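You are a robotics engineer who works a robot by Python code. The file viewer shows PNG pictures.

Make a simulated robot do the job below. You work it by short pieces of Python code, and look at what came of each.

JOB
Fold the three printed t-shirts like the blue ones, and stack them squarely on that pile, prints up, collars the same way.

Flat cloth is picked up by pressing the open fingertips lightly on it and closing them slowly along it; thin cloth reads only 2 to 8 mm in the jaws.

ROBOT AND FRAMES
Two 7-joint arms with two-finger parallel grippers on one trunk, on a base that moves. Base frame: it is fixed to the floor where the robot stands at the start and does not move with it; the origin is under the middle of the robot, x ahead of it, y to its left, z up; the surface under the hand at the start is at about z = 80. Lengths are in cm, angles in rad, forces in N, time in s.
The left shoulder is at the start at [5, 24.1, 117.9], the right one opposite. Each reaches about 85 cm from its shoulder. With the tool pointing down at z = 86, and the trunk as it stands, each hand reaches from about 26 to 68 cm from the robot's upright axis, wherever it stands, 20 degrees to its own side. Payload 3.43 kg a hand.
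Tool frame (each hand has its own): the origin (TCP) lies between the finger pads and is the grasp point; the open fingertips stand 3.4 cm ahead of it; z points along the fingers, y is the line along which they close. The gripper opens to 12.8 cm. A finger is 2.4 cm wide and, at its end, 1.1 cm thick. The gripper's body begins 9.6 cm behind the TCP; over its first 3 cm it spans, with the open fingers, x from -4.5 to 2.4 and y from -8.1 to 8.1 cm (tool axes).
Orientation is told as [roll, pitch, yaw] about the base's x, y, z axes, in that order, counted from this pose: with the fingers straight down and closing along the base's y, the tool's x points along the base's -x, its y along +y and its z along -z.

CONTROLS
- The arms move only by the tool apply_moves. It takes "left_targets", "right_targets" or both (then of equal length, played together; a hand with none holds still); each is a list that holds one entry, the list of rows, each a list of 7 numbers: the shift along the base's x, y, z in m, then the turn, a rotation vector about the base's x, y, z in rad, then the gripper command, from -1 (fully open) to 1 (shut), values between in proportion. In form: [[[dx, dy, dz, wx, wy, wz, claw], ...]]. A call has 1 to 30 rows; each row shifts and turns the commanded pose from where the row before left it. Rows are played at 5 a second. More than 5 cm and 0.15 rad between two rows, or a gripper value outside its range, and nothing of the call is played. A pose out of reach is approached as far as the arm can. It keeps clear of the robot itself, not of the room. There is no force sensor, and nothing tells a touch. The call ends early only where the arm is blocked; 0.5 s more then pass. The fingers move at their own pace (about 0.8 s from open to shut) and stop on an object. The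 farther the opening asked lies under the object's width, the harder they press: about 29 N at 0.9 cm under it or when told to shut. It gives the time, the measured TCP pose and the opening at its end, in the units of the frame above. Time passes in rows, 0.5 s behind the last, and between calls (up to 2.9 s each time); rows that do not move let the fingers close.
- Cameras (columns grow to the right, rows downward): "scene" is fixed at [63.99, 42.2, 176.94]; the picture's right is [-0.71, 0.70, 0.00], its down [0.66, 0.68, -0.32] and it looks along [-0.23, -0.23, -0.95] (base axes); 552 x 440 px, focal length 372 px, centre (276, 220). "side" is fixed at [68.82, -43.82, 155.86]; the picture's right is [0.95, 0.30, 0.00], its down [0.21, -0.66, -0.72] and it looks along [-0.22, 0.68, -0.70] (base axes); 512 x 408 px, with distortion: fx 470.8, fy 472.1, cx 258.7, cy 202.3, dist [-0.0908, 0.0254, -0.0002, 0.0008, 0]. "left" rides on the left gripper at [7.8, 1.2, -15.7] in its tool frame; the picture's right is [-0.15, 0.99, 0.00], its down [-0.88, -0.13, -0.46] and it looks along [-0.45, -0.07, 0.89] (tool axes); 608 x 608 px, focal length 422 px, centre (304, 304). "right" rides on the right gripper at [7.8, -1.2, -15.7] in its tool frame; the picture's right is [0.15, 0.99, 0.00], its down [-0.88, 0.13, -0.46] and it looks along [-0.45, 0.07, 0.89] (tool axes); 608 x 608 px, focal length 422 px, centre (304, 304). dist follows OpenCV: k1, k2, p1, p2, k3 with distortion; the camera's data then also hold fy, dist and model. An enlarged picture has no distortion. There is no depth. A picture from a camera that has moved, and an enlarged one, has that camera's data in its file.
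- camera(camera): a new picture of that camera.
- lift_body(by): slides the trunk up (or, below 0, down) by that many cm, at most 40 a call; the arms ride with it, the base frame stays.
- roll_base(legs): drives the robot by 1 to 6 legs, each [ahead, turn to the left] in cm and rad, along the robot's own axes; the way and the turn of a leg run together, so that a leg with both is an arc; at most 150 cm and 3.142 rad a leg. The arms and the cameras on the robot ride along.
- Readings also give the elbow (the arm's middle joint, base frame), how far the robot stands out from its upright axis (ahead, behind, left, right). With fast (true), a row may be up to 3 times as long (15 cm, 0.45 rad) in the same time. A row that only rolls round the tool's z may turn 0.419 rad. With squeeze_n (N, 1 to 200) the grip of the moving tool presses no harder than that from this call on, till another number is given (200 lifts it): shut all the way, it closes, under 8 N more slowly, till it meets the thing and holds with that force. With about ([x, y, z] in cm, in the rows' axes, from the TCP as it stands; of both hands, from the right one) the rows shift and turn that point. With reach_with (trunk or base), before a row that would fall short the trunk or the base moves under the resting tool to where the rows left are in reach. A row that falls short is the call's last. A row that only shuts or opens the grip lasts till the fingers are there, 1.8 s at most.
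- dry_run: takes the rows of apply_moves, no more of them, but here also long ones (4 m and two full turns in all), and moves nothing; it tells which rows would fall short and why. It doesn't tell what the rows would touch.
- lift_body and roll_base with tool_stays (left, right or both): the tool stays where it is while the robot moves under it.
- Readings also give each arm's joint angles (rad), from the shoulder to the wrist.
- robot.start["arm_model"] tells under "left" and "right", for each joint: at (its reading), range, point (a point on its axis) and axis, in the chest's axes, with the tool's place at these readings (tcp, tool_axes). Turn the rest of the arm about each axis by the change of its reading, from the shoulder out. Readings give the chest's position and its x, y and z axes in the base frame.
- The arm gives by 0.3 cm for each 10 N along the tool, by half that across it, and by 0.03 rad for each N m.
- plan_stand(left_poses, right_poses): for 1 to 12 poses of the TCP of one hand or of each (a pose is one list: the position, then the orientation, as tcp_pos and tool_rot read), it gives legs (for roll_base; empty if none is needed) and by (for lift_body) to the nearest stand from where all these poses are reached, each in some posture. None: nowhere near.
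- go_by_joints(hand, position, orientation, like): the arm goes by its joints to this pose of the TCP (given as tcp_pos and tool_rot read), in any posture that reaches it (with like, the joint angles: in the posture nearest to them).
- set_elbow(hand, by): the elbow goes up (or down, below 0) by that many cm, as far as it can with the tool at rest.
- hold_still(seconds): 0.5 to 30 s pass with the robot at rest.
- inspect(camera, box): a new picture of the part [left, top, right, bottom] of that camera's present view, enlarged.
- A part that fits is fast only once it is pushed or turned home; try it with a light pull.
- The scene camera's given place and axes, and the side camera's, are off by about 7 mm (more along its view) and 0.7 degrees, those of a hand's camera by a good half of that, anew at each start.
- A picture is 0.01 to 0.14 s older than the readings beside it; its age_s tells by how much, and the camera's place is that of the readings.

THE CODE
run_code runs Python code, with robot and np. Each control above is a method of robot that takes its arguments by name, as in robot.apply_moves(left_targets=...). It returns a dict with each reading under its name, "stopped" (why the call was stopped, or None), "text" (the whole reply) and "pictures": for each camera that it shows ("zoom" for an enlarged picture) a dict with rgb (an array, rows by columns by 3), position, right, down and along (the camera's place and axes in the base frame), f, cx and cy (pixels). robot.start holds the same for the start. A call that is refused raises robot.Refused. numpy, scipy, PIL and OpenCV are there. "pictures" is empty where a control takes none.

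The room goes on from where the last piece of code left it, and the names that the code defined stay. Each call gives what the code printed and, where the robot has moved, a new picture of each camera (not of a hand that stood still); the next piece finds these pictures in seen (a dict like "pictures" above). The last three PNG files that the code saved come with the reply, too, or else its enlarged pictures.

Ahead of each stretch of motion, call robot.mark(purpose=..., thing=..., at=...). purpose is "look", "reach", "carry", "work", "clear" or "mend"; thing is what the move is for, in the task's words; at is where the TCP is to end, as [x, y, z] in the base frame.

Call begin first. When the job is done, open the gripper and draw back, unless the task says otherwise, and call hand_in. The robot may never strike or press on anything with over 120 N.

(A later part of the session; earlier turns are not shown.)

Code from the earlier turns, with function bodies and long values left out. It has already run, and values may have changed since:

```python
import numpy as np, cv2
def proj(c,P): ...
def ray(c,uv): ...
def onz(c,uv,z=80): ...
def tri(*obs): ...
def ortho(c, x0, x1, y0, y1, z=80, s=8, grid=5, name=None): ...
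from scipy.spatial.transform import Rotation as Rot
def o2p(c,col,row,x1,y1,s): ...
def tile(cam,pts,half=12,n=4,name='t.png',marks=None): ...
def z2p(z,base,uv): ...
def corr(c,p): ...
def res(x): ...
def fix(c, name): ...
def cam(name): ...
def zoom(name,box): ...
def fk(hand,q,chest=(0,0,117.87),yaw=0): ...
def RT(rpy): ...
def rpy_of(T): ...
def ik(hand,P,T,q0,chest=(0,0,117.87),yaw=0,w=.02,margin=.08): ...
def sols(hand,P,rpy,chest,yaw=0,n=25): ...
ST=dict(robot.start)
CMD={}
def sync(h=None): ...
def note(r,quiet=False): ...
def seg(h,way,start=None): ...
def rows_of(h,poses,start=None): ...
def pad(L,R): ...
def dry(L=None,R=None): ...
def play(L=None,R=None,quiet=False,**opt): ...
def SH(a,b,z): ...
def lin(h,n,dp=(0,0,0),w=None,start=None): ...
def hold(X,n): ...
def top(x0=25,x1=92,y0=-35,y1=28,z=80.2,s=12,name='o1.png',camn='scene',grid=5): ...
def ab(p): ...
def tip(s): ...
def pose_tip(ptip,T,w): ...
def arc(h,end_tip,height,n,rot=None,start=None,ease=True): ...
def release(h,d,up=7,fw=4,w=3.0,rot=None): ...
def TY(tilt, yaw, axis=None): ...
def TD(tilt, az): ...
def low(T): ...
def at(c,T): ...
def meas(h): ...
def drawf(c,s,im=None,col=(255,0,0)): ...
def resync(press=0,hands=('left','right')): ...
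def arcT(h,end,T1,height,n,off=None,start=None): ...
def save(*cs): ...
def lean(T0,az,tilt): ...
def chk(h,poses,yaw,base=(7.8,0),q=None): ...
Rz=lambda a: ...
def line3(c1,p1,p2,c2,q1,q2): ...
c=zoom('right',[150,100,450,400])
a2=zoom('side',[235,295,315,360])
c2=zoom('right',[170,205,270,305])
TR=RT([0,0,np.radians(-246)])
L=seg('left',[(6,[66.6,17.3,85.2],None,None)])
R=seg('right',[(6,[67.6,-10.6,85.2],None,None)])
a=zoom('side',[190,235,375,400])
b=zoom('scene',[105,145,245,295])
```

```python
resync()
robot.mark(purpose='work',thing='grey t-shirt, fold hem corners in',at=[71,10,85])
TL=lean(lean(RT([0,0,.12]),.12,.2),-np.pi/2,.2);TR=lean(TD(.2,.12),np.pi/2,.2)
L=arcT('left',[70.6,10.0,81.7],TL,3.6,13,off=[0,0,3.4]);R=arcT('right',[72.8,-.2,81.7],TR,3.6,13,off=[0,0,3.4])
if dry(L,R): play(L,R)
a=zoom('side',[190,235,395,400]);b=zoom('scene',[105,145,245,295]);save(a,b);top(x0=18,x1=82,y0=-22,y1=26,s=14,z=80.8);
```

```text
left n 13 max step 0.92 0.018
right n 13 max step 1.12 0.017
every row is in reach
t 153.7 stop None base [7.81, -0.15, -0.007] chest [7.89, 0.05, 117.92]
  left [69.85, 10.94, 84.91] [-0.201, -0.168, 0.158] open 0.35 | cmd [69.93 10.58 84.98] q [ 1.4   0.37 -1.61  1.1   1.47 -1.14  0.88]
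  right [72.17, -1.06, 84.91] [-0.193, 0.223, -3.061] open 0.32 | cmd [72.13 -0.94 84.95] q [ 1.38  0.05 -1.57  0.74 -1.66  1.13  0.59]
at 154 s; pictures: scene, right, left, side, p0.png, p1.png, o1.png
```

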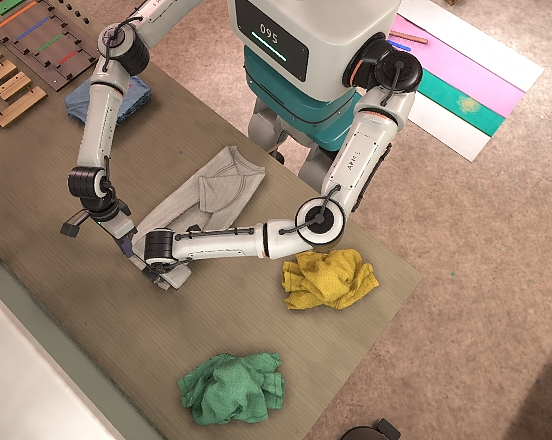

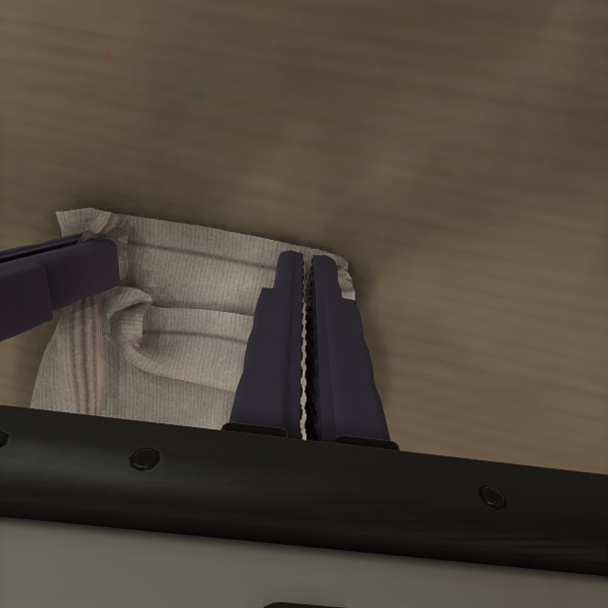

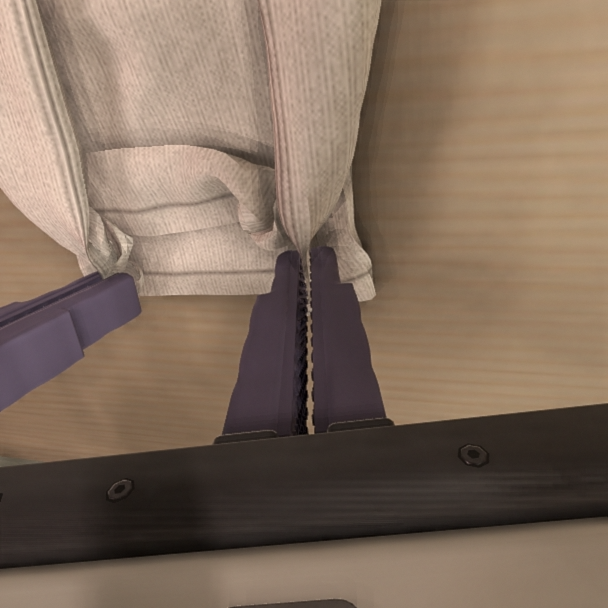

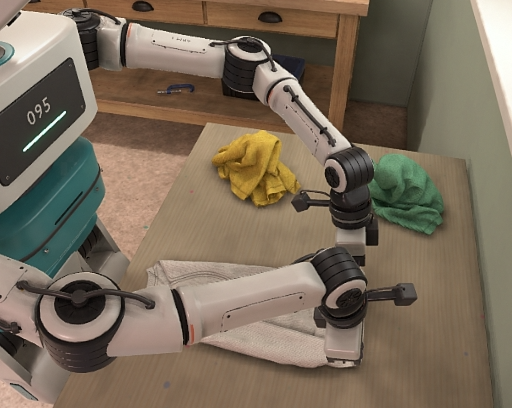

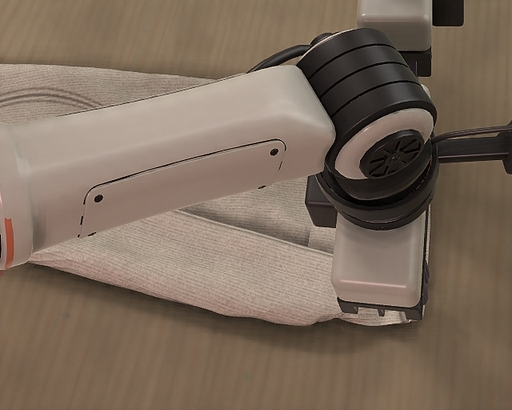

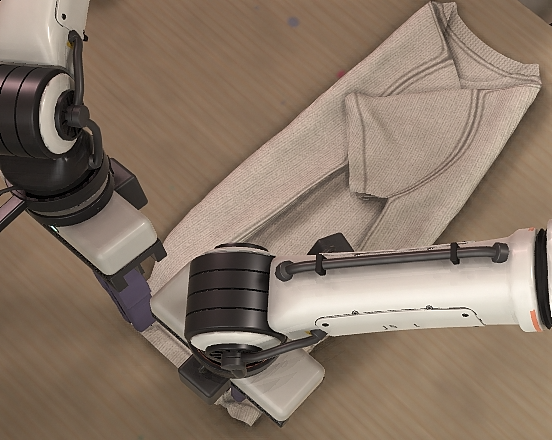

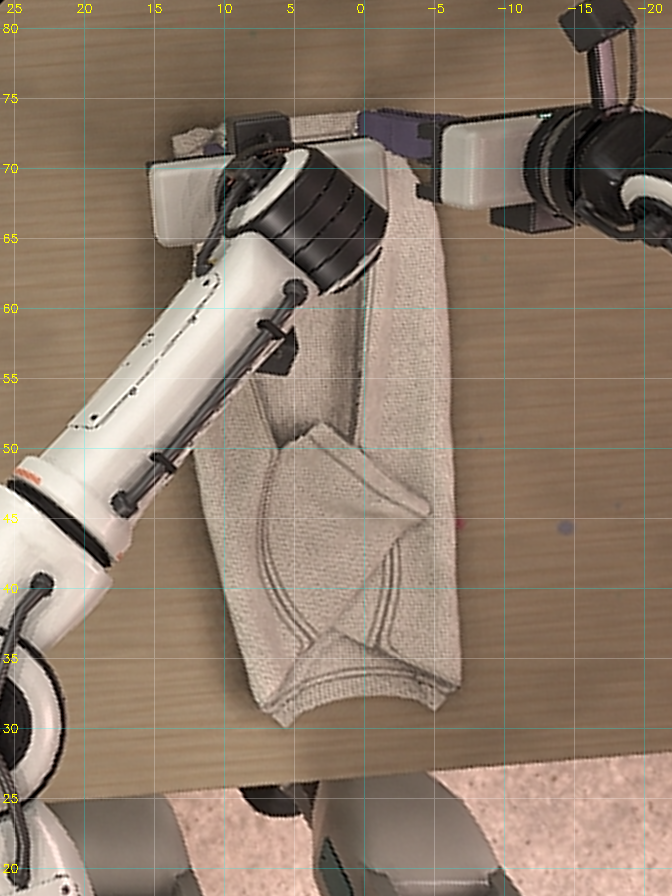

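```python
resync()
robot.mark(purpose='clear',thing='grey t-shirt, hem corners',at=[62,24,97])
pl=CMD['left']['p'];pr=CMD['right']['p']
L=seg('left',[(3,pl+[0,-.3,-.3],None,2.6),(1,None,None,None),(3,pl+[0,0,3],None,None),(8,[60,25,97],RT([0,0,-.9]),None)])
R=seg('right',[(3,pr+[0,.9,-.5],None,2.4),(4,pr+[-.2,1.2,-.55],None,None),(5,pr+[-.5,4.2,-.45],lean(TD(.25,.12),np.pi/2,.2),None),(3,pr+[-1.5,4,4],None,None),(7,[62,-19,96],RT([0,0,-3.9]),None)])
if dry(L,R): play(L,R)
b=zoom('scene',[105,205,205,295]);save(b);top(x0=18,x1=82,y0=-22,y1=26,s=14,z=80.8);
```

```text
left n 22 max step 3.7 0.134
right n 22 max step 5.44 0.131
every row is in reach
Traceback (most recent call last):
  File "code70", line 7, in <module>
    if dry(L,R): play(L,R)
                 ~~~~^^^^^
  File "code12", line 50, in play
    r=robot.apply_moves(**kw,**opt)
Refused: row 22 steps farther than a row can; nothing moved
at 154 s; pictures: scene, side
```

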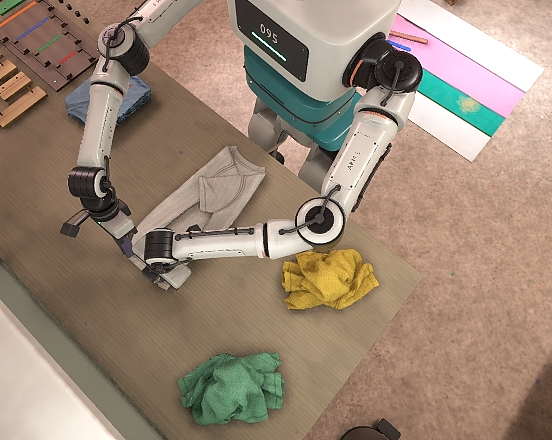

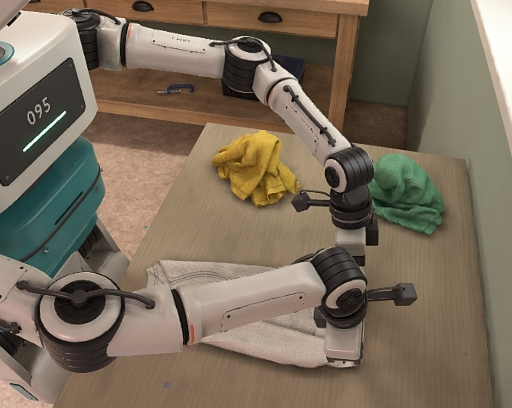

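```python
def split(L,R,ms=4.6,mr=.145):
    L,R,n=pad(L,R); outs={'left':[],'right':[]}; X={'left':L,'right':R}
    prev={h:CMD[h] for h in X}
    for i in range(n):
        k=1
        for h in X:
            if X[h]:
                a,b=prev[h],X[h][i]
                k=max(k,int(np.ceil(np.linalg.norm(b['p']-a['p'])/ms)),int(np.ceil(Rot.from_matrix(b['T']@a['T'].T).magnitude()/mr)))
        for h in X:
            if X[h]:
                a,b=prev[h],X[h][i]; rv=Rot.from_matrix(b['T']@a['T'].T).as_rotvec()
                for j in range(1,k+1):
                    outs[h].append(dict(p=a['p']+(b['p']-a['p'])*j/k,T=Rot.from_rotvec(rv*j/k).as_matrix()@a['T'],w=a['w']+(b['w']-a['w'])*j/k))
                prev[h]=b
    return outs['left'] or None,outs['right'] or None
def go(L=None,R=None,**kw):
    L,R=split(L,R)
    if not dry(L,R): raise RuntimeError('dry run failed')
    return play(L,R,**kw)
R=seg('right',[(3,pr+[0,.9,-.5],None,2.4),(4,pr+[-.2,1.2,-.55],None,None),(5,pr+[-.5,4.2,-.45],lean(TD(.25,.12),np.pi/2,.2),None),(3,pr+[-1.5,4,4],None,None),(9,[62,-19,96],RT([0,0,-3.9]),None)])
go(L,R)
b=zoom('scene',[105,205,205,295]);save(b);top(x0=18,x1=82,y0=-22,y1=26,s=14,z=80.8);
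```

```text
left n 24 max step 3.7 0.134
right n 24 max step 4.32 0.102
every row is in reach
t 159.0 stop None base [7.81, -0.15, -0.007] chest [8.06, -0.02, 118.13]
  left [59.93, 24.99, 97.04] [0.002, -0.003, -0.9] open 2.6 | cmd [60. 25. 97.] q [ 1.63  0.76 -1.58  1.52  1.61 -1.6  -0.14]
  right [61.95, -19.01, 96.13] [-0.004, -0.005, 2.379] open 2.37 | cmd [ 62. -19.  96.] q [ 1.62  0.58 -1.6   1.39 -1.52  1.57  1.57]
at 159 s; pictures: scene, right, left, side, p0.png, o1.png
```

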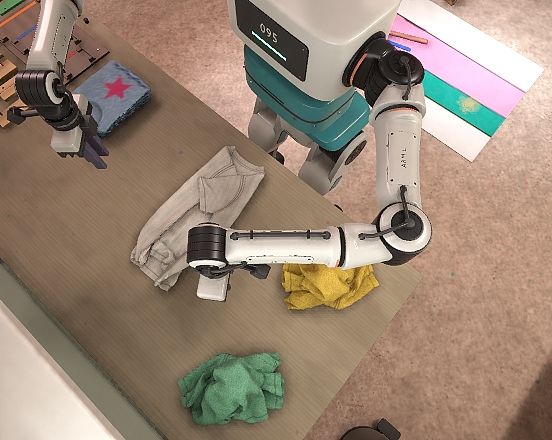

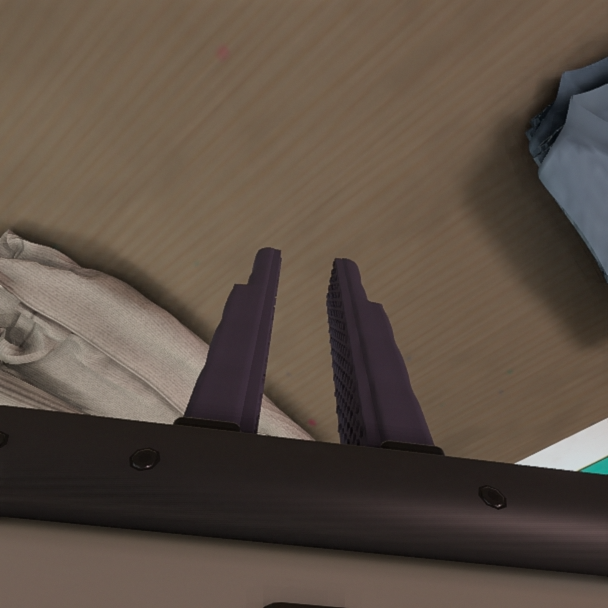

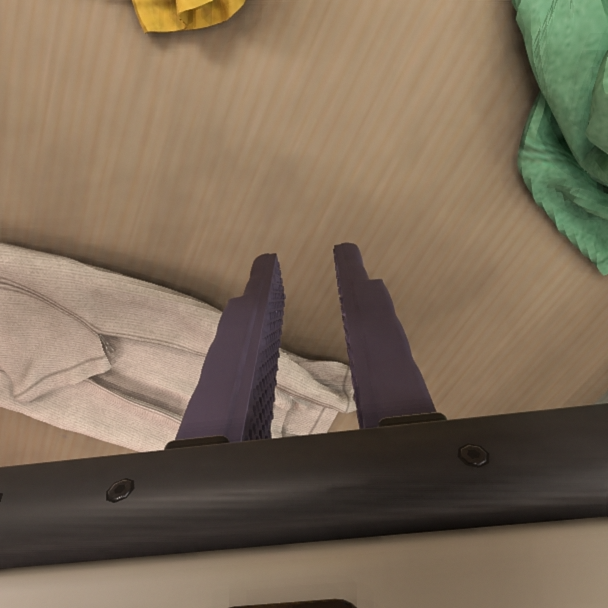

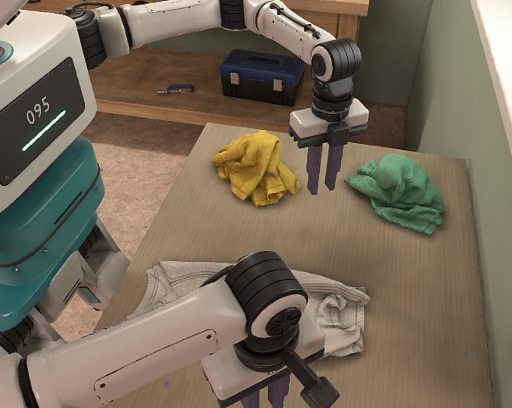

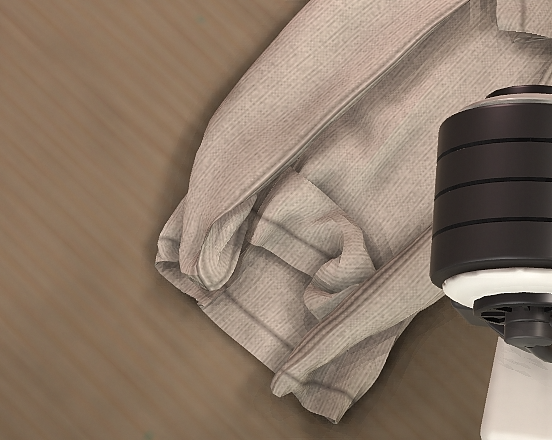

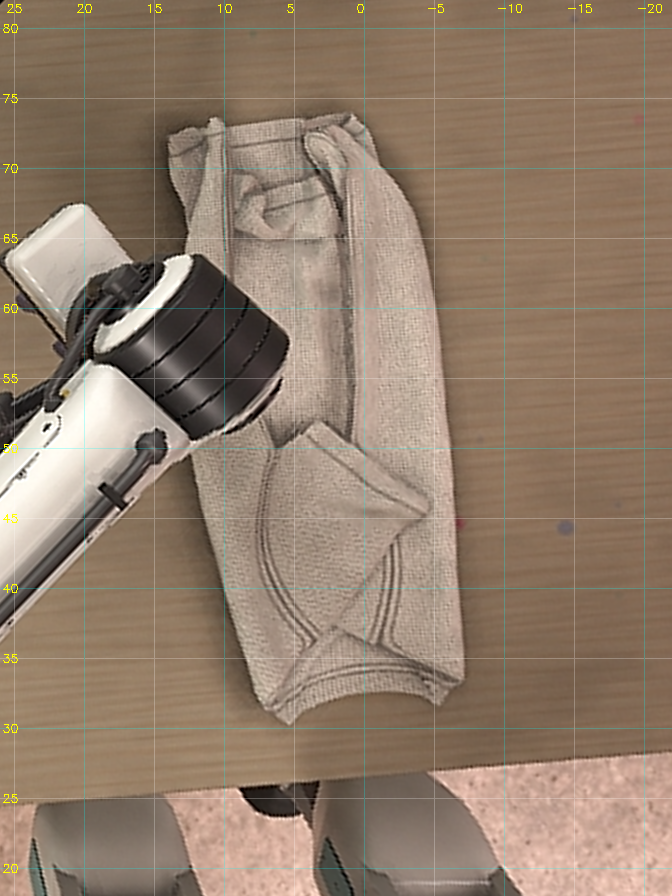

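```python
resync()
robot.mark(purpose='mend',thing='grey t-shirt, smooth the hem end',at=[68,4,85])
R=seg('right',[(10,[67,2,93],TD(.3,.14),1.2)])
go(R=R)
c=zoom('right',[60,60,460,460]);a=zoom('side',[280,265,385,370]);save(c,a,zoom('left',[250,320,400,440]))
```

```text
right n 10 max step 2.18 0.095
every row is in reach
t 161.8 stop None base [7.81, -0.15, -0.007] chest [8.05, -0.03, 118.13]
  left [59.93, 24.96, 97.05] [0.002, -0.001, -0.9] open 2.6 | cmd [59.93 24.99 97.04] q [ 1.63  0.76 -1.58  1.52  1.61 -1.6  -0.14]
  right [66.9, 1.98, 92.98] [0.001, 0.302, -2.997] open 1.71 | cmd [67.  2. 93.] q [ 1.57  0.07 -1.66  1.14 -1.78  1.31  0.97]
at 162 s; pictures: scene, right, side, p0.png, p1.png, p2.png
```

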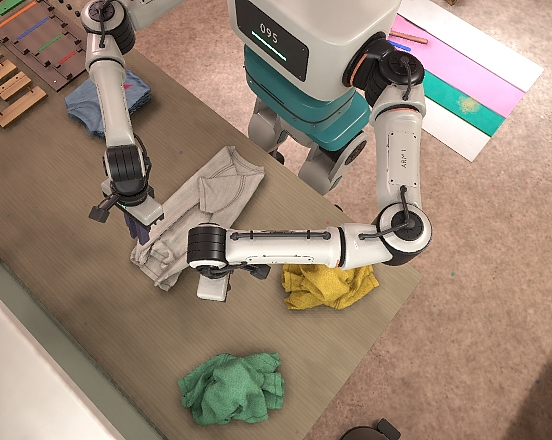

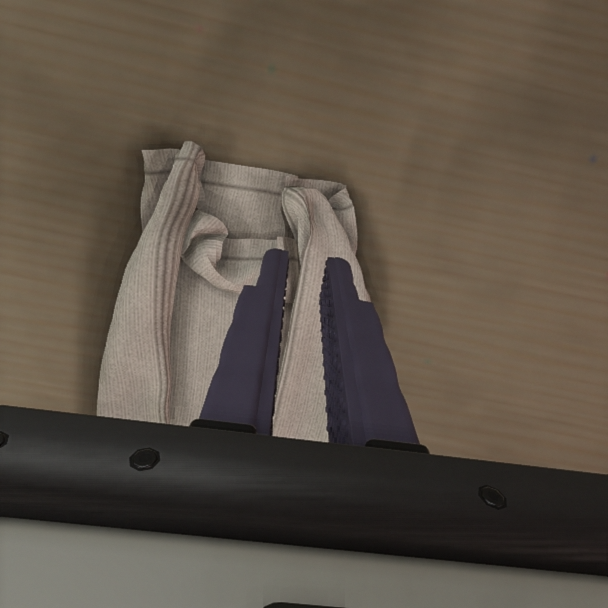

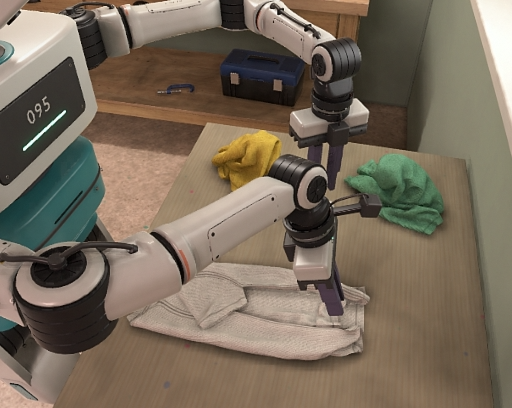

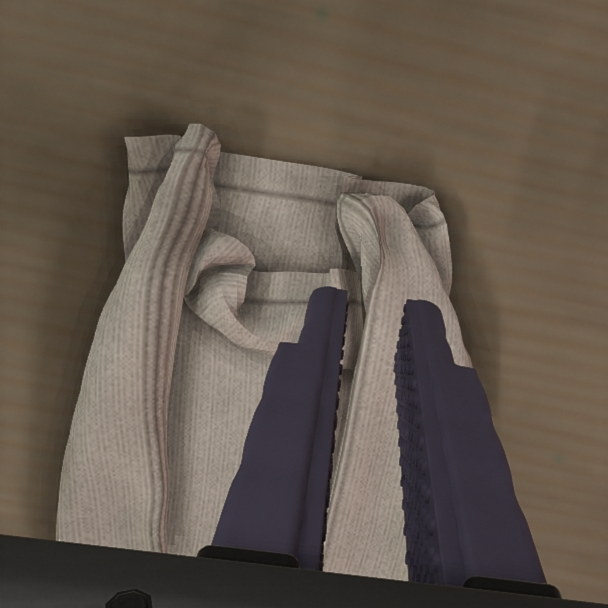

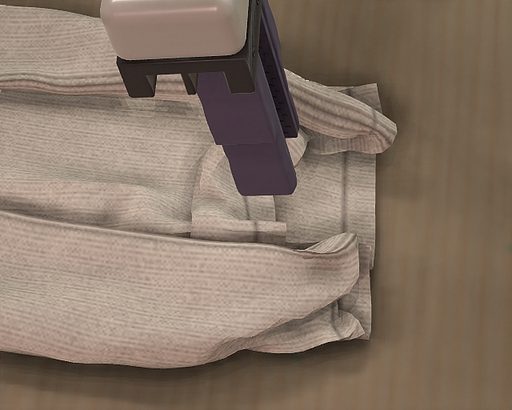

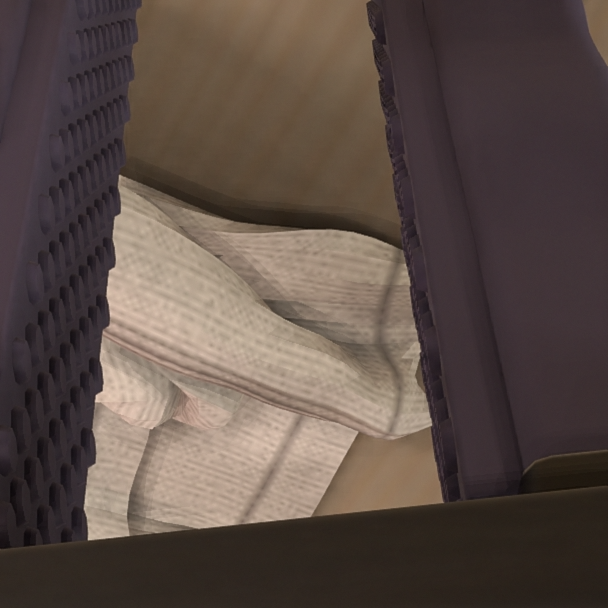

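```python
resync()
print(tri((c,(196,124)),(a,(396,133))),tri((c,(341,197)),(a,(355,236))),tri((c,(330,269)),(a,(286,222))),tri((c,(124,137)),(a,(377,84))),tri((c,(433,188)),(a,(368,338))))
TR=TD(.33,.14)
R=seg('right',[(5,at([68.2,5.3,82.3],TR),TR,None),(2,at([68.3,5.3,80.45],TR),None,None),(7,at([72.9,5.9,80.3],TR),None,None),(3,at([73,5.5,85],TR),None,None),(7,[63,-13,95],TD(.15,-.2),None)])
go(R=R)
b=zoom('scene',[105,215,195,300]);save(b)
```

```text
(array([73.49, 10.99, 81.57]), [0.06, 0.06]) (array([72.42,  4.39, 82.05]), [0.01, 0.01]) (array([69.33,  4.01, 82.26]), [0.09, 0.09]) (array([72.16, 13.78, 81.33]), [0.03, 0.03]) (array([74.02,  0.57, 80.24]), [0.15, 0.15])
right n 25 max step 4.42 0.055
right hand would fall short: row 14 (row 14: the arm would meet the robot's body; short by 0.3 cm and 0.0 rad; another posture of the arm reaches the last pose; with reach_with the robot looks for a place from which the rows are in reach)
Traceback (most recent call last):
  File "code73", line 6, in <module>
    go(R=R)
    ~~^^^^^
  File "code71", line 20, in go
    if not dry(L,R): raise RuntimeError('dry run failed')
                     ^^^^^^^^^^^^^^^^^^^^^^^^^^^^^^^^^^^^
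RuntimeError: dry run failed
at 162 s; pictures: scene, side
```

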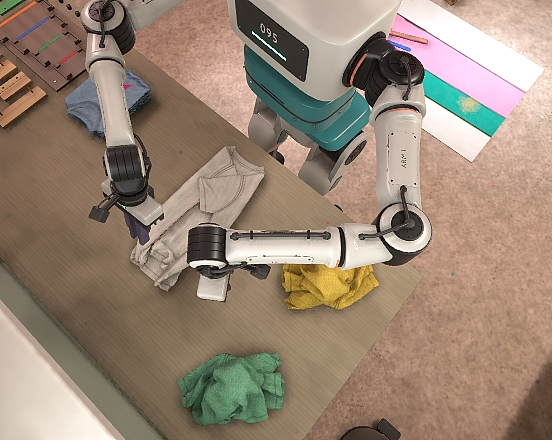

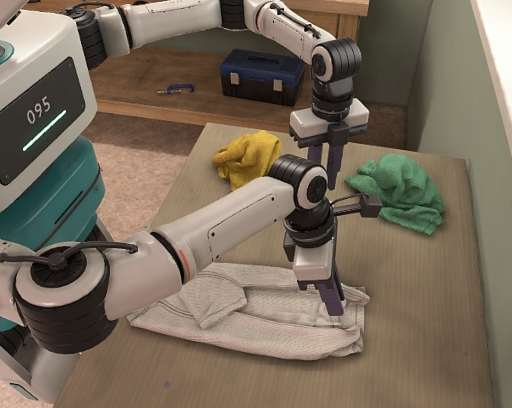

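```python
TR=TD(.48,.25)
R=seg('right',[(5,at([68.2,6.0,83],TR),TR,0),(3,at([68.2,6.0,80.45],TR),None,None),(7,at([72.8,6.7,80.3],TR),None,None),(3,at([73,6.3,85],TR),None,None),(8,[63,-13,95],TD(.15,-.2),None)])
go(R=R)
b=zoom('scene',[105,215,195,300]);save(b);ortho(b,58,80,-8,20,z=81.3,s=30,grid=1,name='o1.png');
```

```text
right n 26 max step 4.38 0.07
every row is in reach
t 167.5 stop None base [7.81, -0.15, -0.007] chest [7.84, 0.11, 117.85]
  left [59.93, 24.98, 97.07] [0.0, -0.004, -0.898] open 2.6 | cmd [59.93 24.96 97.05] q [ 1.64  0.76 -1.58  1.52  1.61 -1.61 -0.14]
  right [63.03, -12.93, 95.2] [-0.002, 0.158, 2.941] open 0.0 | cmd [ 63. -13.  95.] q [ 1.63  0.47 -1.64  1.46 -1.66  1.47  1.2 ]
at 167 s; pictures: scene, right, side, p0.png, o1.png
```

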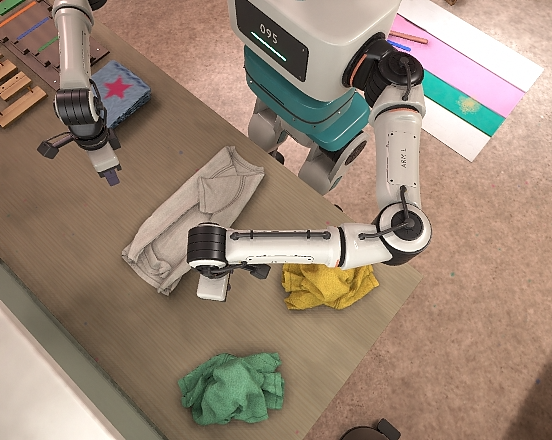

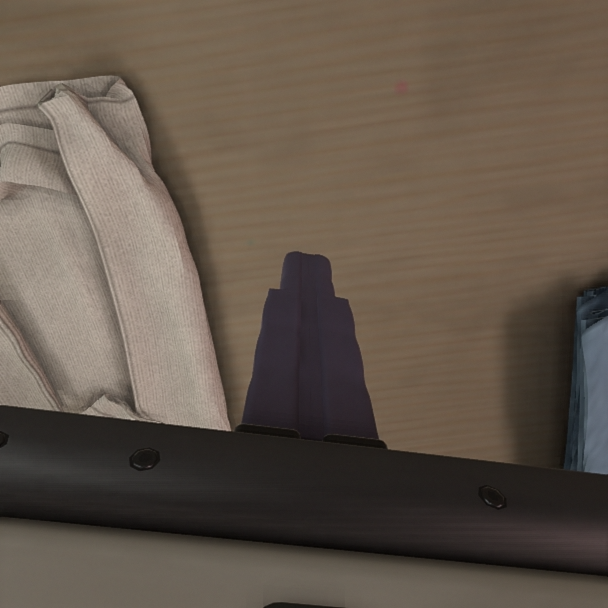

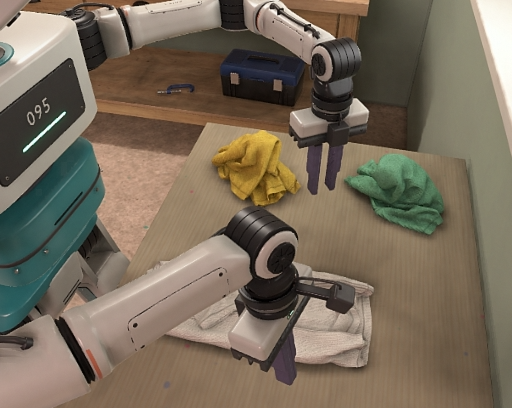

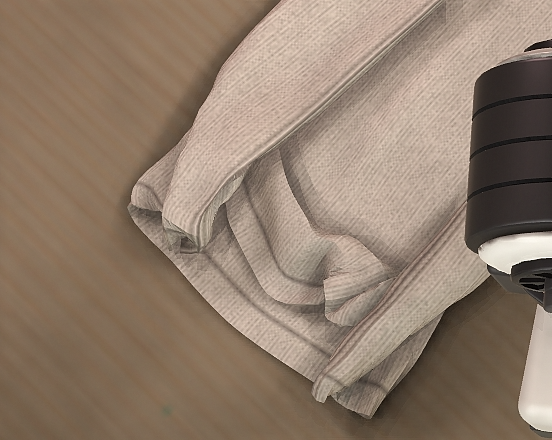

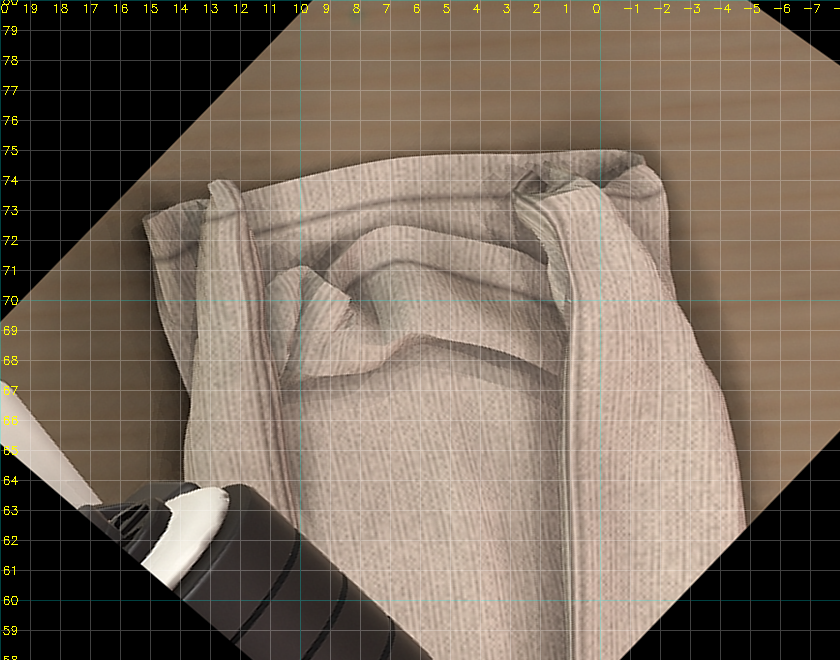

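```python
resync()
robot.mark(purpose='work',thing='grey t-shirt, slide it to the table edge',at=[38.6,1.6,84])
a0=np.radians(8.5);a1=np.radians(4.0)
R=seg('right',[(9,[48.6,2.7,88.5],TD(0,a0),12.6),(3,[48.6,2.7,84.7],None,None),(2,[48.6,2.7,83.65],None,None),(1,None,None,None),(12,[38.7,1.5,83.65],TD(0,a1),None),(1,None,None,None),(4,[39.2,1.3,89],None,None),(10,[54,-10,94],RT([0,0,-1.3*np.pi]),4.5)])
L=seg('left',[(12,[58,30,99],RT([0,0,-np.pi/2]),4.5)])
go(L,R)
top(x0=14,x1=72,y0=-20,y1=22,s=16,z=80.8);save(zoom('side',[60,230,230,370]))
```

```text
left n 42 max step 0.48 0.056
right n 42 max step 4.02 0.101
every row is in reach
t 176.7 stop None base [7.81, -0.15, -0.007] chest [7.88, 0.08, 117.96]
  left [58.05, 29.88, 99.1] [-0.002, 0.004, -1.575] open 4.47 | cmd [58. 30. 99.] q [ 1.67  0.9  -1.57  1.58  1.63 -1.65 -0.89]
  right [54.13, -10.15, 93.84] [0.007, -0.012, 2.2] open 4.46 | cmd [ 54. -10.  94.] q [ 1.56  0.5  -1.58  1.68 -1.56  1.56  2.12]
at 177 s; pictures: scene, right, left, side, o1.png, p0.png
```

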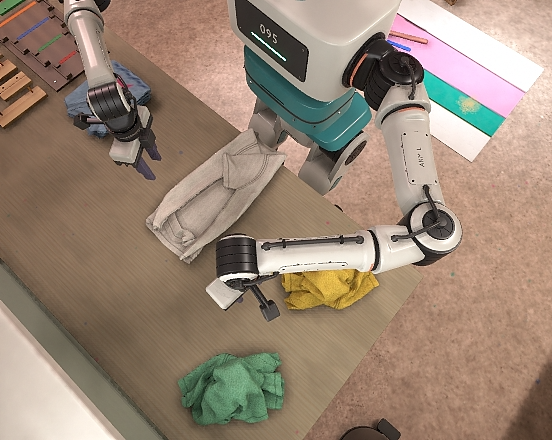

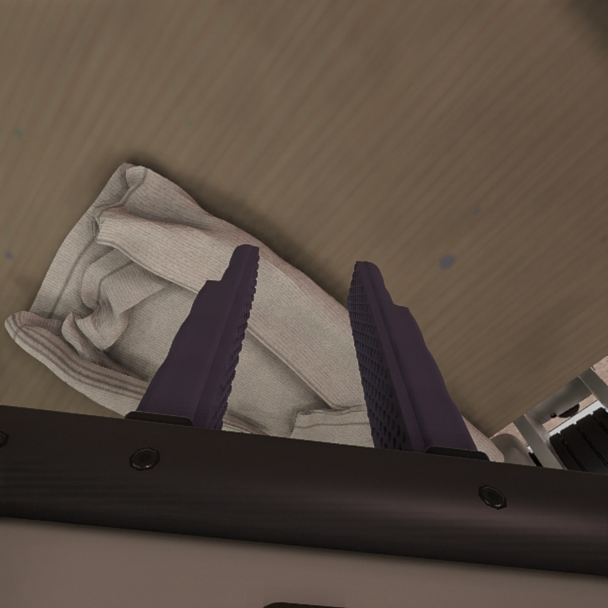

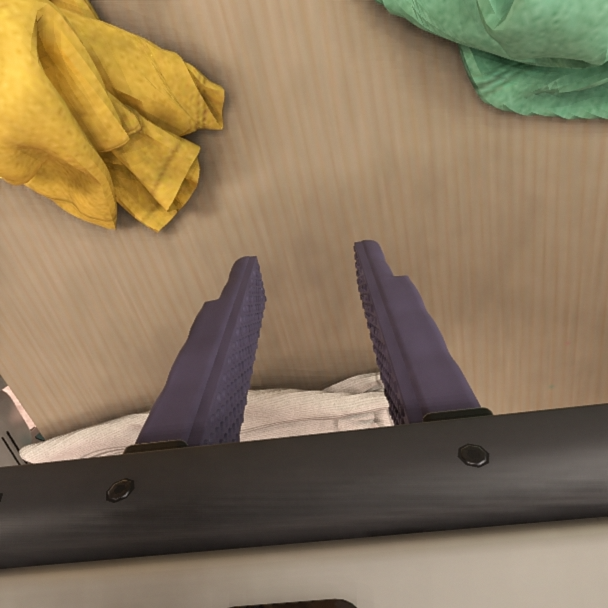

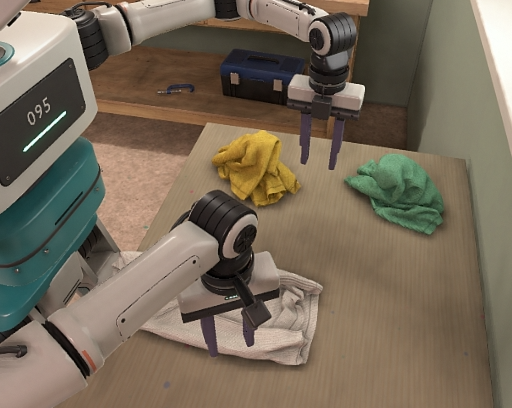

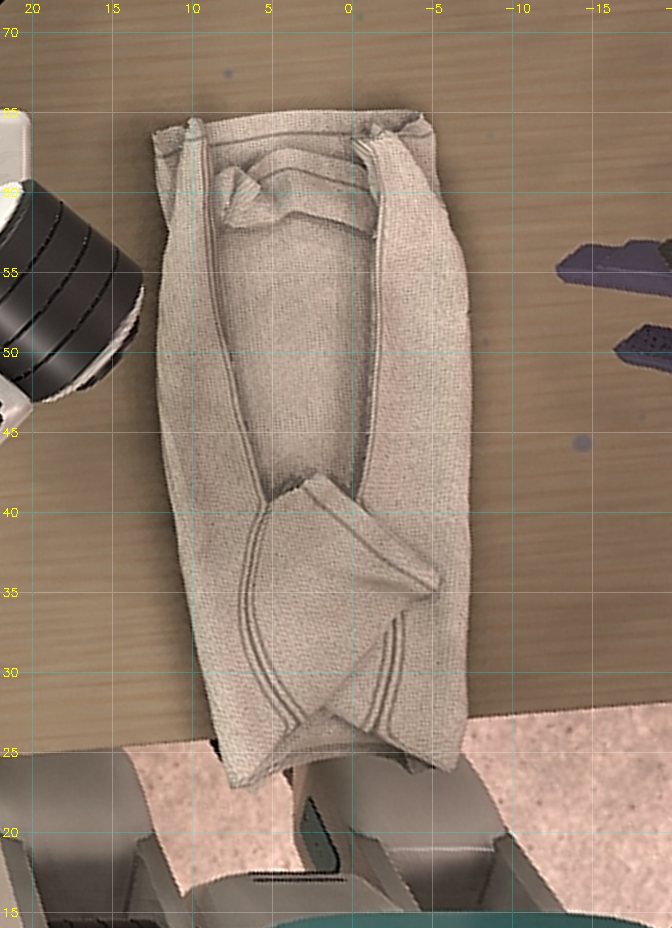

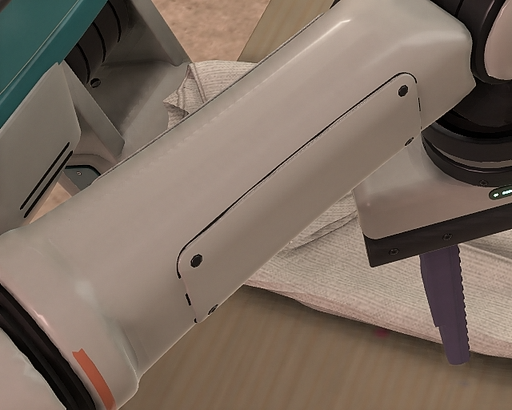

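```python
resync()
robot.mark(purpose='work',thing='grey t-shirt, narrow the left fold',at=[50,6.5,84.4])
TL=RT([0,0,-np.pi/2+.1])
L=seg('left',[(8,[49.5,10.2,88],TL,6.5),(3,[49.5,10,84.3],None,None),(1,None,None,None),(6,[49.8,6.6,84.25],None,None),(3,[50,6.6,88],None,None),(7,[59,17,93],None,4.5)])
R=seg('right',[(10,[58,-17,93],RT([0,0,-1.5*np.pi+.07]),4.5)])
go(L,R)
top(x0=14,x1=72,y0=-20,y1=22,s=16,z=80.8);
```

```text
left n 29 max step 4.3 0.013
right n 29 max step 0.79 0.056
every row is in reach
t 183.5 stop None base [7.81, -0.15, -0.007] chest [7.9, 0.0, 118.08]
  left [58.79, 17.04, 92.81] [0.007, 0.001, -1.469] open 4.45 | cmd [59. 17. 93.] q [ 1.55  0.61 -1.6   1.55  1.55 -1.53 -0.52]
  right [57.96, -17.01, 92.92] [0.001, 0.002, 1.645] open 4.46 | cmd [ 58. -17.  93.] q [ 1.57  0.62 -1.62  1.59 -1.57  1.53  2.47]
at 184 s; pictures: scene, right, left, side, o1.png
```

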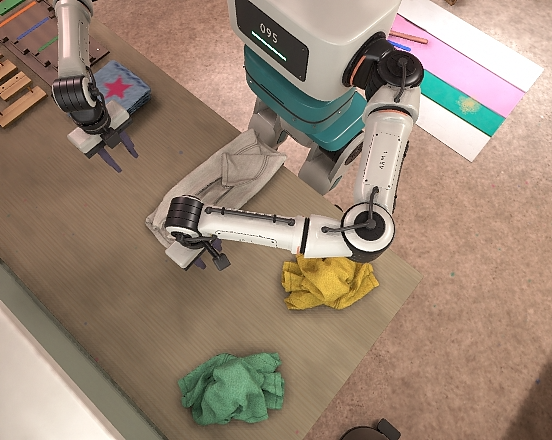

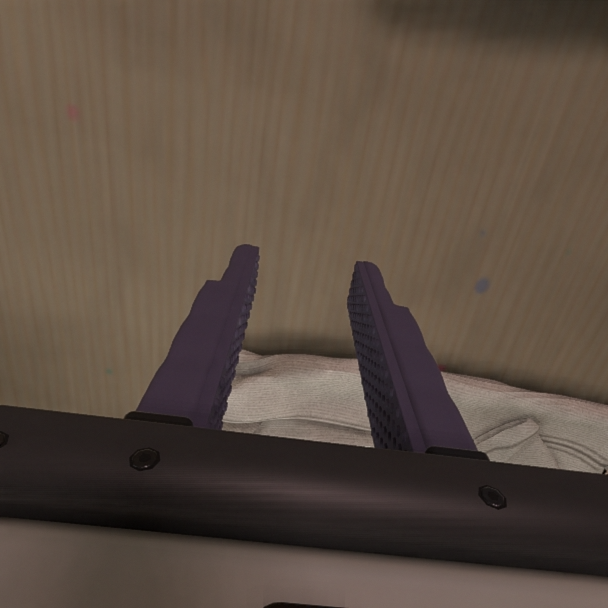

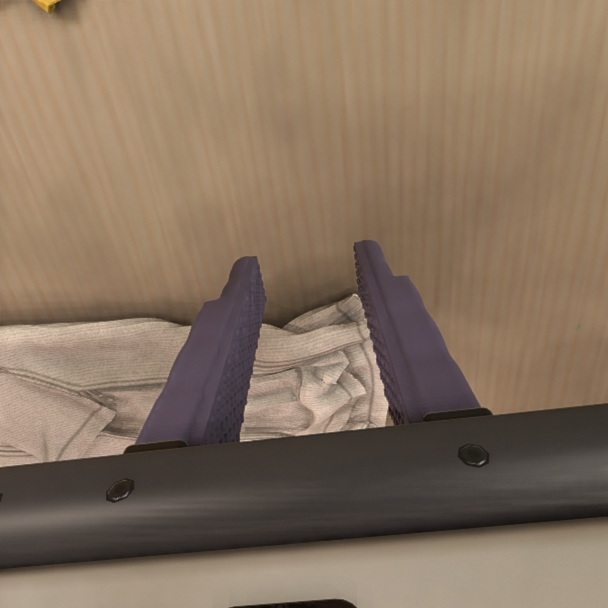

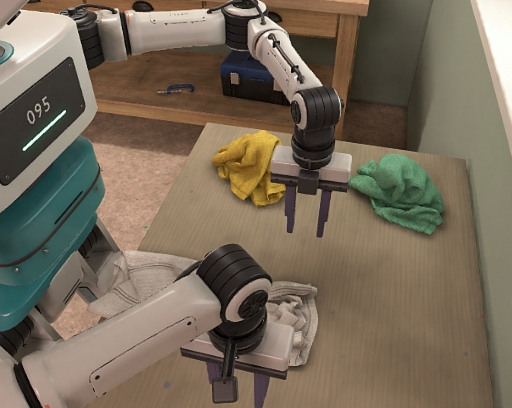

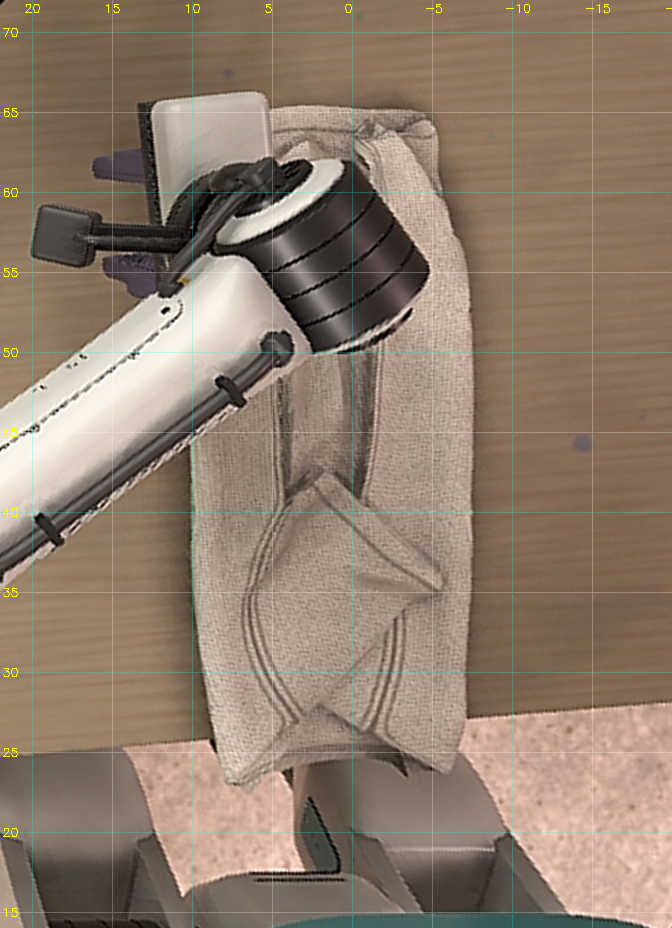

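```python
Ln=cam('left');ortho(Ln,45,70,-6,18,z=81.2,s=30,grid=1,name='o1.png');a=zoom('side',[255,270,345,375]);ortho(a,52,70,-8,16,z=81.2,s=30,grid=1,name='o2.png');save(a)
```

```text
at 184 s; pictures: o1.png, o2.png, p0.png
```

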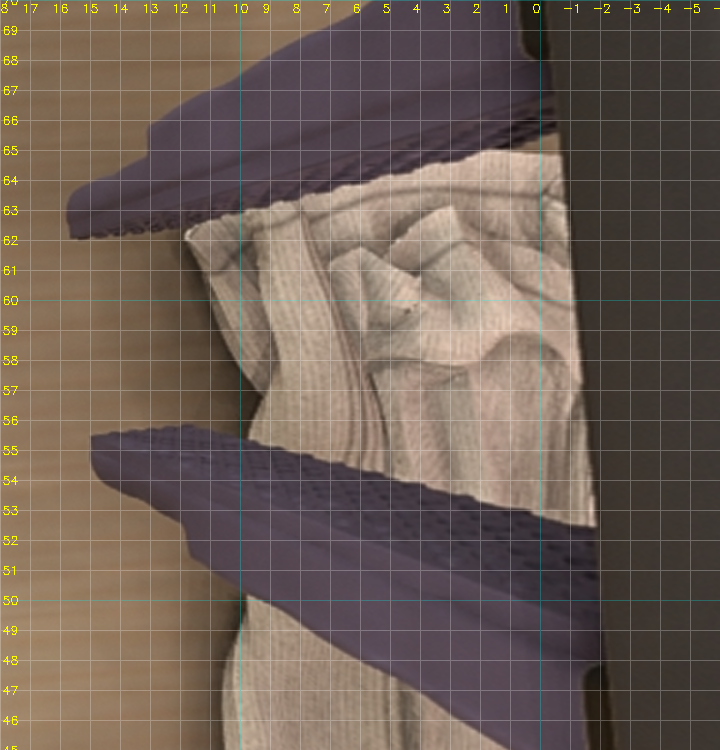

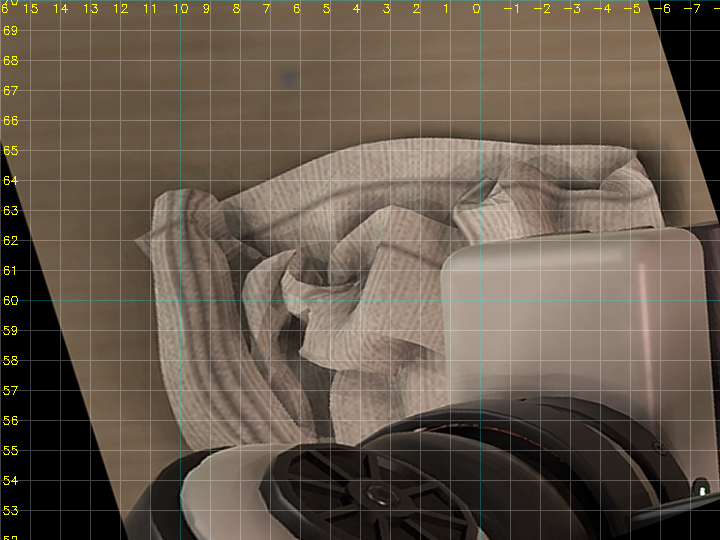

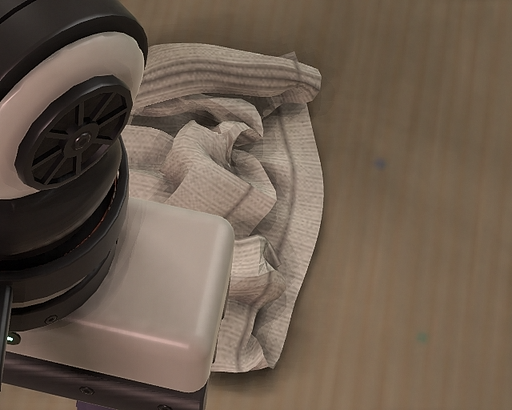

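```python
S=cam('scene');z=zoom('scene',[350,0,552,180]);
ortho(S,-130,40,-110,110,z=0,s=4,grid=10,name='o1.png');save(z,zoom('side',[0,0,260,210]))
```

```text
at 184 s; pictures: o1.png, p0.png, p1.png
```

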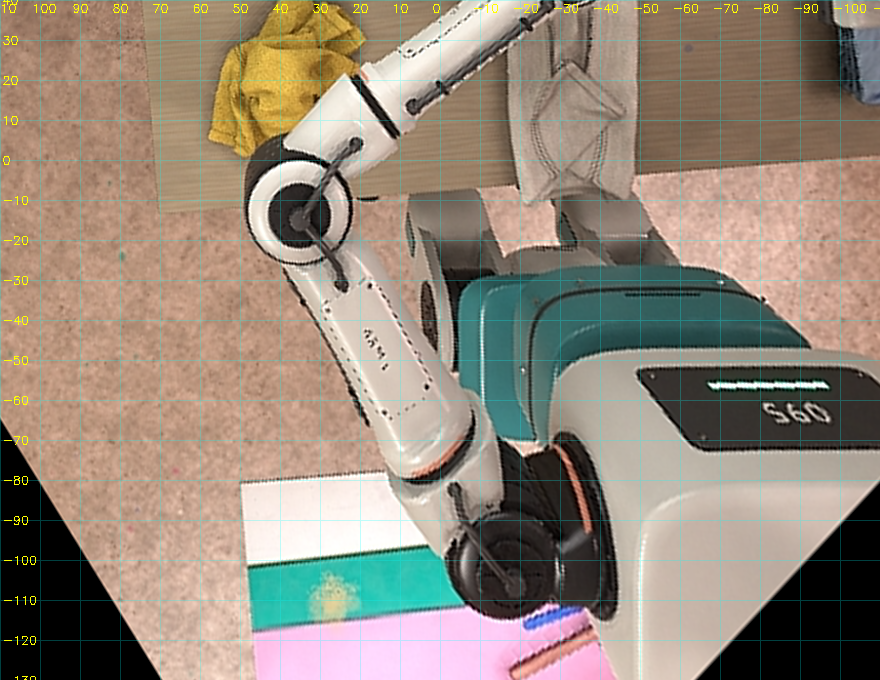

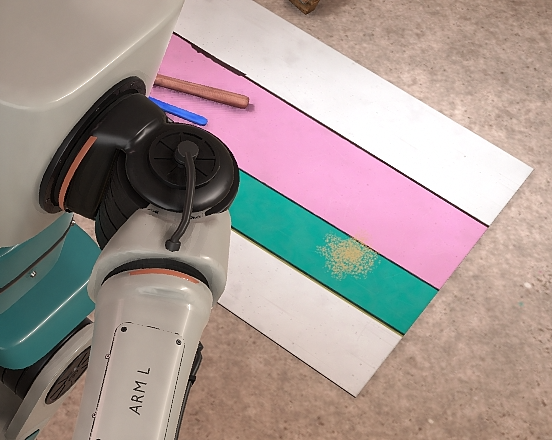

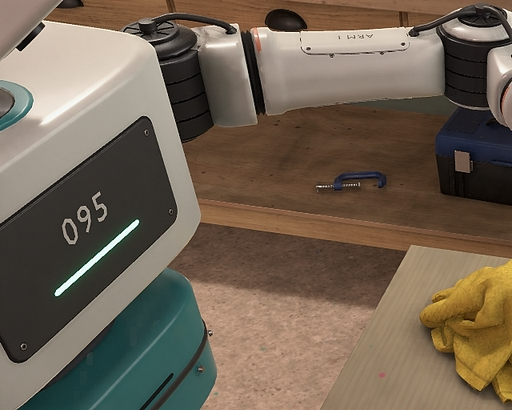

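```python
def TG(tilt,az,side,splay=0.):
    """jaws closing in the plane of the lean; camera outward (side=+1 left hand, -1 right hand); splay: hand leans outward"""
    T=RT([0,0,-side*np.pi/2]); T=Rot.from_euler('x',-side*splay).as_matrix()@T
    return Rz(az)@Rot.from_euler('y',-tilt).as_matrix()@T
print(TG(0,0,1,.2)[:,2],TG(0,0,1,.2)[:,0],TG(1.57,0,-1,.2)[:,2],TG(1.57,0,-1,.2)[:,0])
qc=np.array(ST['right_joint angles']);ch=ST['chest position']
qf=qc.copy();qf[4]+=np.pi;qf[5]*=-1;qf[6]-=np.pi
for tgt in([62,-10,95],[60,-20,100]):
  q1,e=ik('right',np.array(tgt,float),TG(0,0,-1,.15),qf,ch);print(q1,e)
  for s in np.linspace(0,1,7):
    p,T,pts=fk('right',qc+(q1-qc)*s,ch);print(p.round(1),T[:,2].round(2))
for q0,nm in((qf,'flipped'),(qc,'now')):
  print(nm)
  chk('right',[([63,-4,84],TG(-.15,0,-1,.15)),([54,-4,95],TG(0,0,-1,.15))],0,q=q0)
  chk('right',[([22,-4,95],TG(.5,0,-1,.15)),([25,-4,86],TG(.9,0,-1,.2)),([20,-5,81],TG(1.5,0,-1,.25)),([25,-5,100],TG(.9,0,-1,.2)),([20,-5,112],TG(.4,0,-1,.2))],0,base=(-24,0),q=q0)
print('left');chk('left',[([22,9,95],TG(.5,0,1,.15)),([25,9,86],TG(.9,0,1,.2)),([20,7,81],TG(1.5,0,1,.25)),([25,7,100],TG(.9,0,1,.2)),([20,7,112],TG(.4,0,1,.2))],0,base=(-24,0))
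```

```text
[ 0.   -0.2  -0.98] [-0.    0.98 -0.2 ] [ 0.98  0.2  -0.  ] [ 0.2  -0.98 -0.  ]
[ 1.56  0.45 -1.54  1.34  1.65 -1.47 -0.68] 9.78374184427107e-06
[ 58.  -16.9  93. ] [ 0. -0. -1.]
[57.  -0.9 99.2] [-0.07  0.65 -0.75]
[ 62.8   6.8 111.1] [ 0.15  0.95 -0.26]
[ 73.7   4.1 117.3] [ 0.57  0.82 -0.01]
[ 80.6  -3.4 111.9] [ 0.84  0.48 -0.25]
[ 76.3  -8.7 100.6] [ 0.63  0.23 -0.74]
[ 62. -10.  95.] [ 0.    0.15 -0.99]
[ 1.64  0.72 -1.5   1.5   1.72 -1.58 -0.78] 5.320621727965568e-06
[ 58.  -16.9  93. ] [ 0. -0. -1.]
[ 57.4  -2.  100.3] [-0.04  0.67 -0.74]
[ 64.    3.5 113.7] [ 0.22  0.95 -0.22]
[ 74.8  -2.4 120.7] [0.66 0.75 0.03]
[ 80.8 -12.6 115.5] [ 0.9   0.36 -0.24]
[ 75.1 -18.9 104.6] [ 0.65  0.15 -0.75]
[ 60. -20. 100.] [ 0.    0.15 -0.99]
flipped
   [63 -4 84] err 0.00 [ 1.37  0.12 -1.57  0.85  1.65 -1.43 -0.85] [ 43. -26. 112.]
   [54 -4 95] err 0.00 [ 1.54  0.42 -1.51  1.65  1.59 -1.48 -0.35] [ 42. -35. 117.]
   [22 -4 95] err 0.00 [ 1.48  0.51 -1.56  2.09  0.98 -1.43 -0.  ] [  9. -38. 115.]
   [25 -4 86] err 0.00 [ 1.21  0.52 -1.81  2.06  0.14 -1.29  0.21] [  7. -38. 107.]
   [20 -5 81] err 0.00 [ 0.94  0.4  -2.21  1.8  -0.84 -1.59  0.57] [  4. -35. 100.]
   [ 25  -5 100] err 0.00 [ 1.47  0.59 -1.6   2.25  0.54 -1.44  0.07] [  8. -40. 115.]
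   [ 20  -5 112] err 0.00 [ 1.69  0.5  -1.17  1.99  1.47 -1.71 -0.15] [  9. -37. 122.]
now
   [63 -4 84] err 0.00 [ 1.37  0.12 -1.57  0.85 -1.49  1.43  2.29] [ 43. -26. 112.]
   [54 -4 95] err 0.00 [ 1.54  0.42 -1.51  1.65 -1.55  1.48  2.79] [ 42. -35. 117.]
   [22 -4 95] err 0.00 [ 1.15  0.46 -1.22  2.09 -2.32  1.67  2.95] [  7. -36. 107.]
   [25 -4 86] err 4.28 [ 1.    0.57 -1.44  2.04 -2.81  1.28  2.95] [  4. -39. 103.]
   [20 -5 81] err 22.04 [ 1.22  0.68 -1.65  2.14 -2.81  1.13  2.95] [  5. -42. 109.]
   [ 25  -5 100] err 0.00 [ 1.13  0.55 -1.27  2.25 -2.72  1.57  2.95] [  6. -39. 107.]
   [ 20  -5 112] err 0.00 [ 1.45  0.38 -0.9   1.99 -1.84  1.96  2.94] [ 10. -34. 116.]
left
   [22  9 95] err 0.00 [ 1.47  0.69 -1.55  2.17  1.   -1.38 -0.08] [  6.  42. 115.]
   [25  9 86] err 0.00 [ 1.15  0.71 -1.76  2.13  0.1  -1.2   0.13] [  4.  43. 107.]
   [20  7 81] err 0.00 [ 0.86  0.51 -2.1   1.83 -0.94 -1.5   0.53] [ 1. 38. 99.]
   [ 25   7 100] err 0.00 [ 1.41  0.67 -1.55  2.29  0.53 -1.42  0.01] [  6.  42. 114.]
   [ 20   7 112] err 0.00 [ 1.66  0.56 -1.14  2.02  1.48 -1.72 -0.19] [  8.  39. 121.]
at 184 s; pictures: none, as the robot has not moved
```

```python
robot.mark(purpose='reach',thing='grey t-shirt, hem corners',at=[63,-3.4,83.6])
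for tgt in([62,-12,94],[62,-20,97],[60,-28,100],[58,-35,102]):
    T=TG(0,.03,-1,.15);q1,e=ik('right',np.array(tgt,float),T,qf,ch)
    try:
        note(robot.go_by_joints(hand='right',position=[float(v) for v in tgt],orientation=[float(v) for v in rpy_of(T)],like=[float(v) for v in q1])); sync('right'); print('ok',tgt); break
    except robot.Refused as ex: print(tgt,q1,ex)
```

```text
t 189.1 stop None base [7.81, -0.15, -0.007] chest [7.89, -0.04, 117.97]
  left [58.79, 17.06, 92.82] [0.007, -0.001, -1.469] open 4.45 | cmd [59. 17. 93.] q [ 1.58  0.61 -1.62  1.55  1.57 -1.52 -0.52]
  right [62.06, -11.92, 94.0] [-0.001, -0.151, 1.603] open 4.46 | cmd [ 58. -17.  93.] q [ 1.51  0.49 -1.48  1.36  1.61 -1.5  -0.74]
ok [62, -12, 94]
at 189 s; pictures: scene, right, side
```

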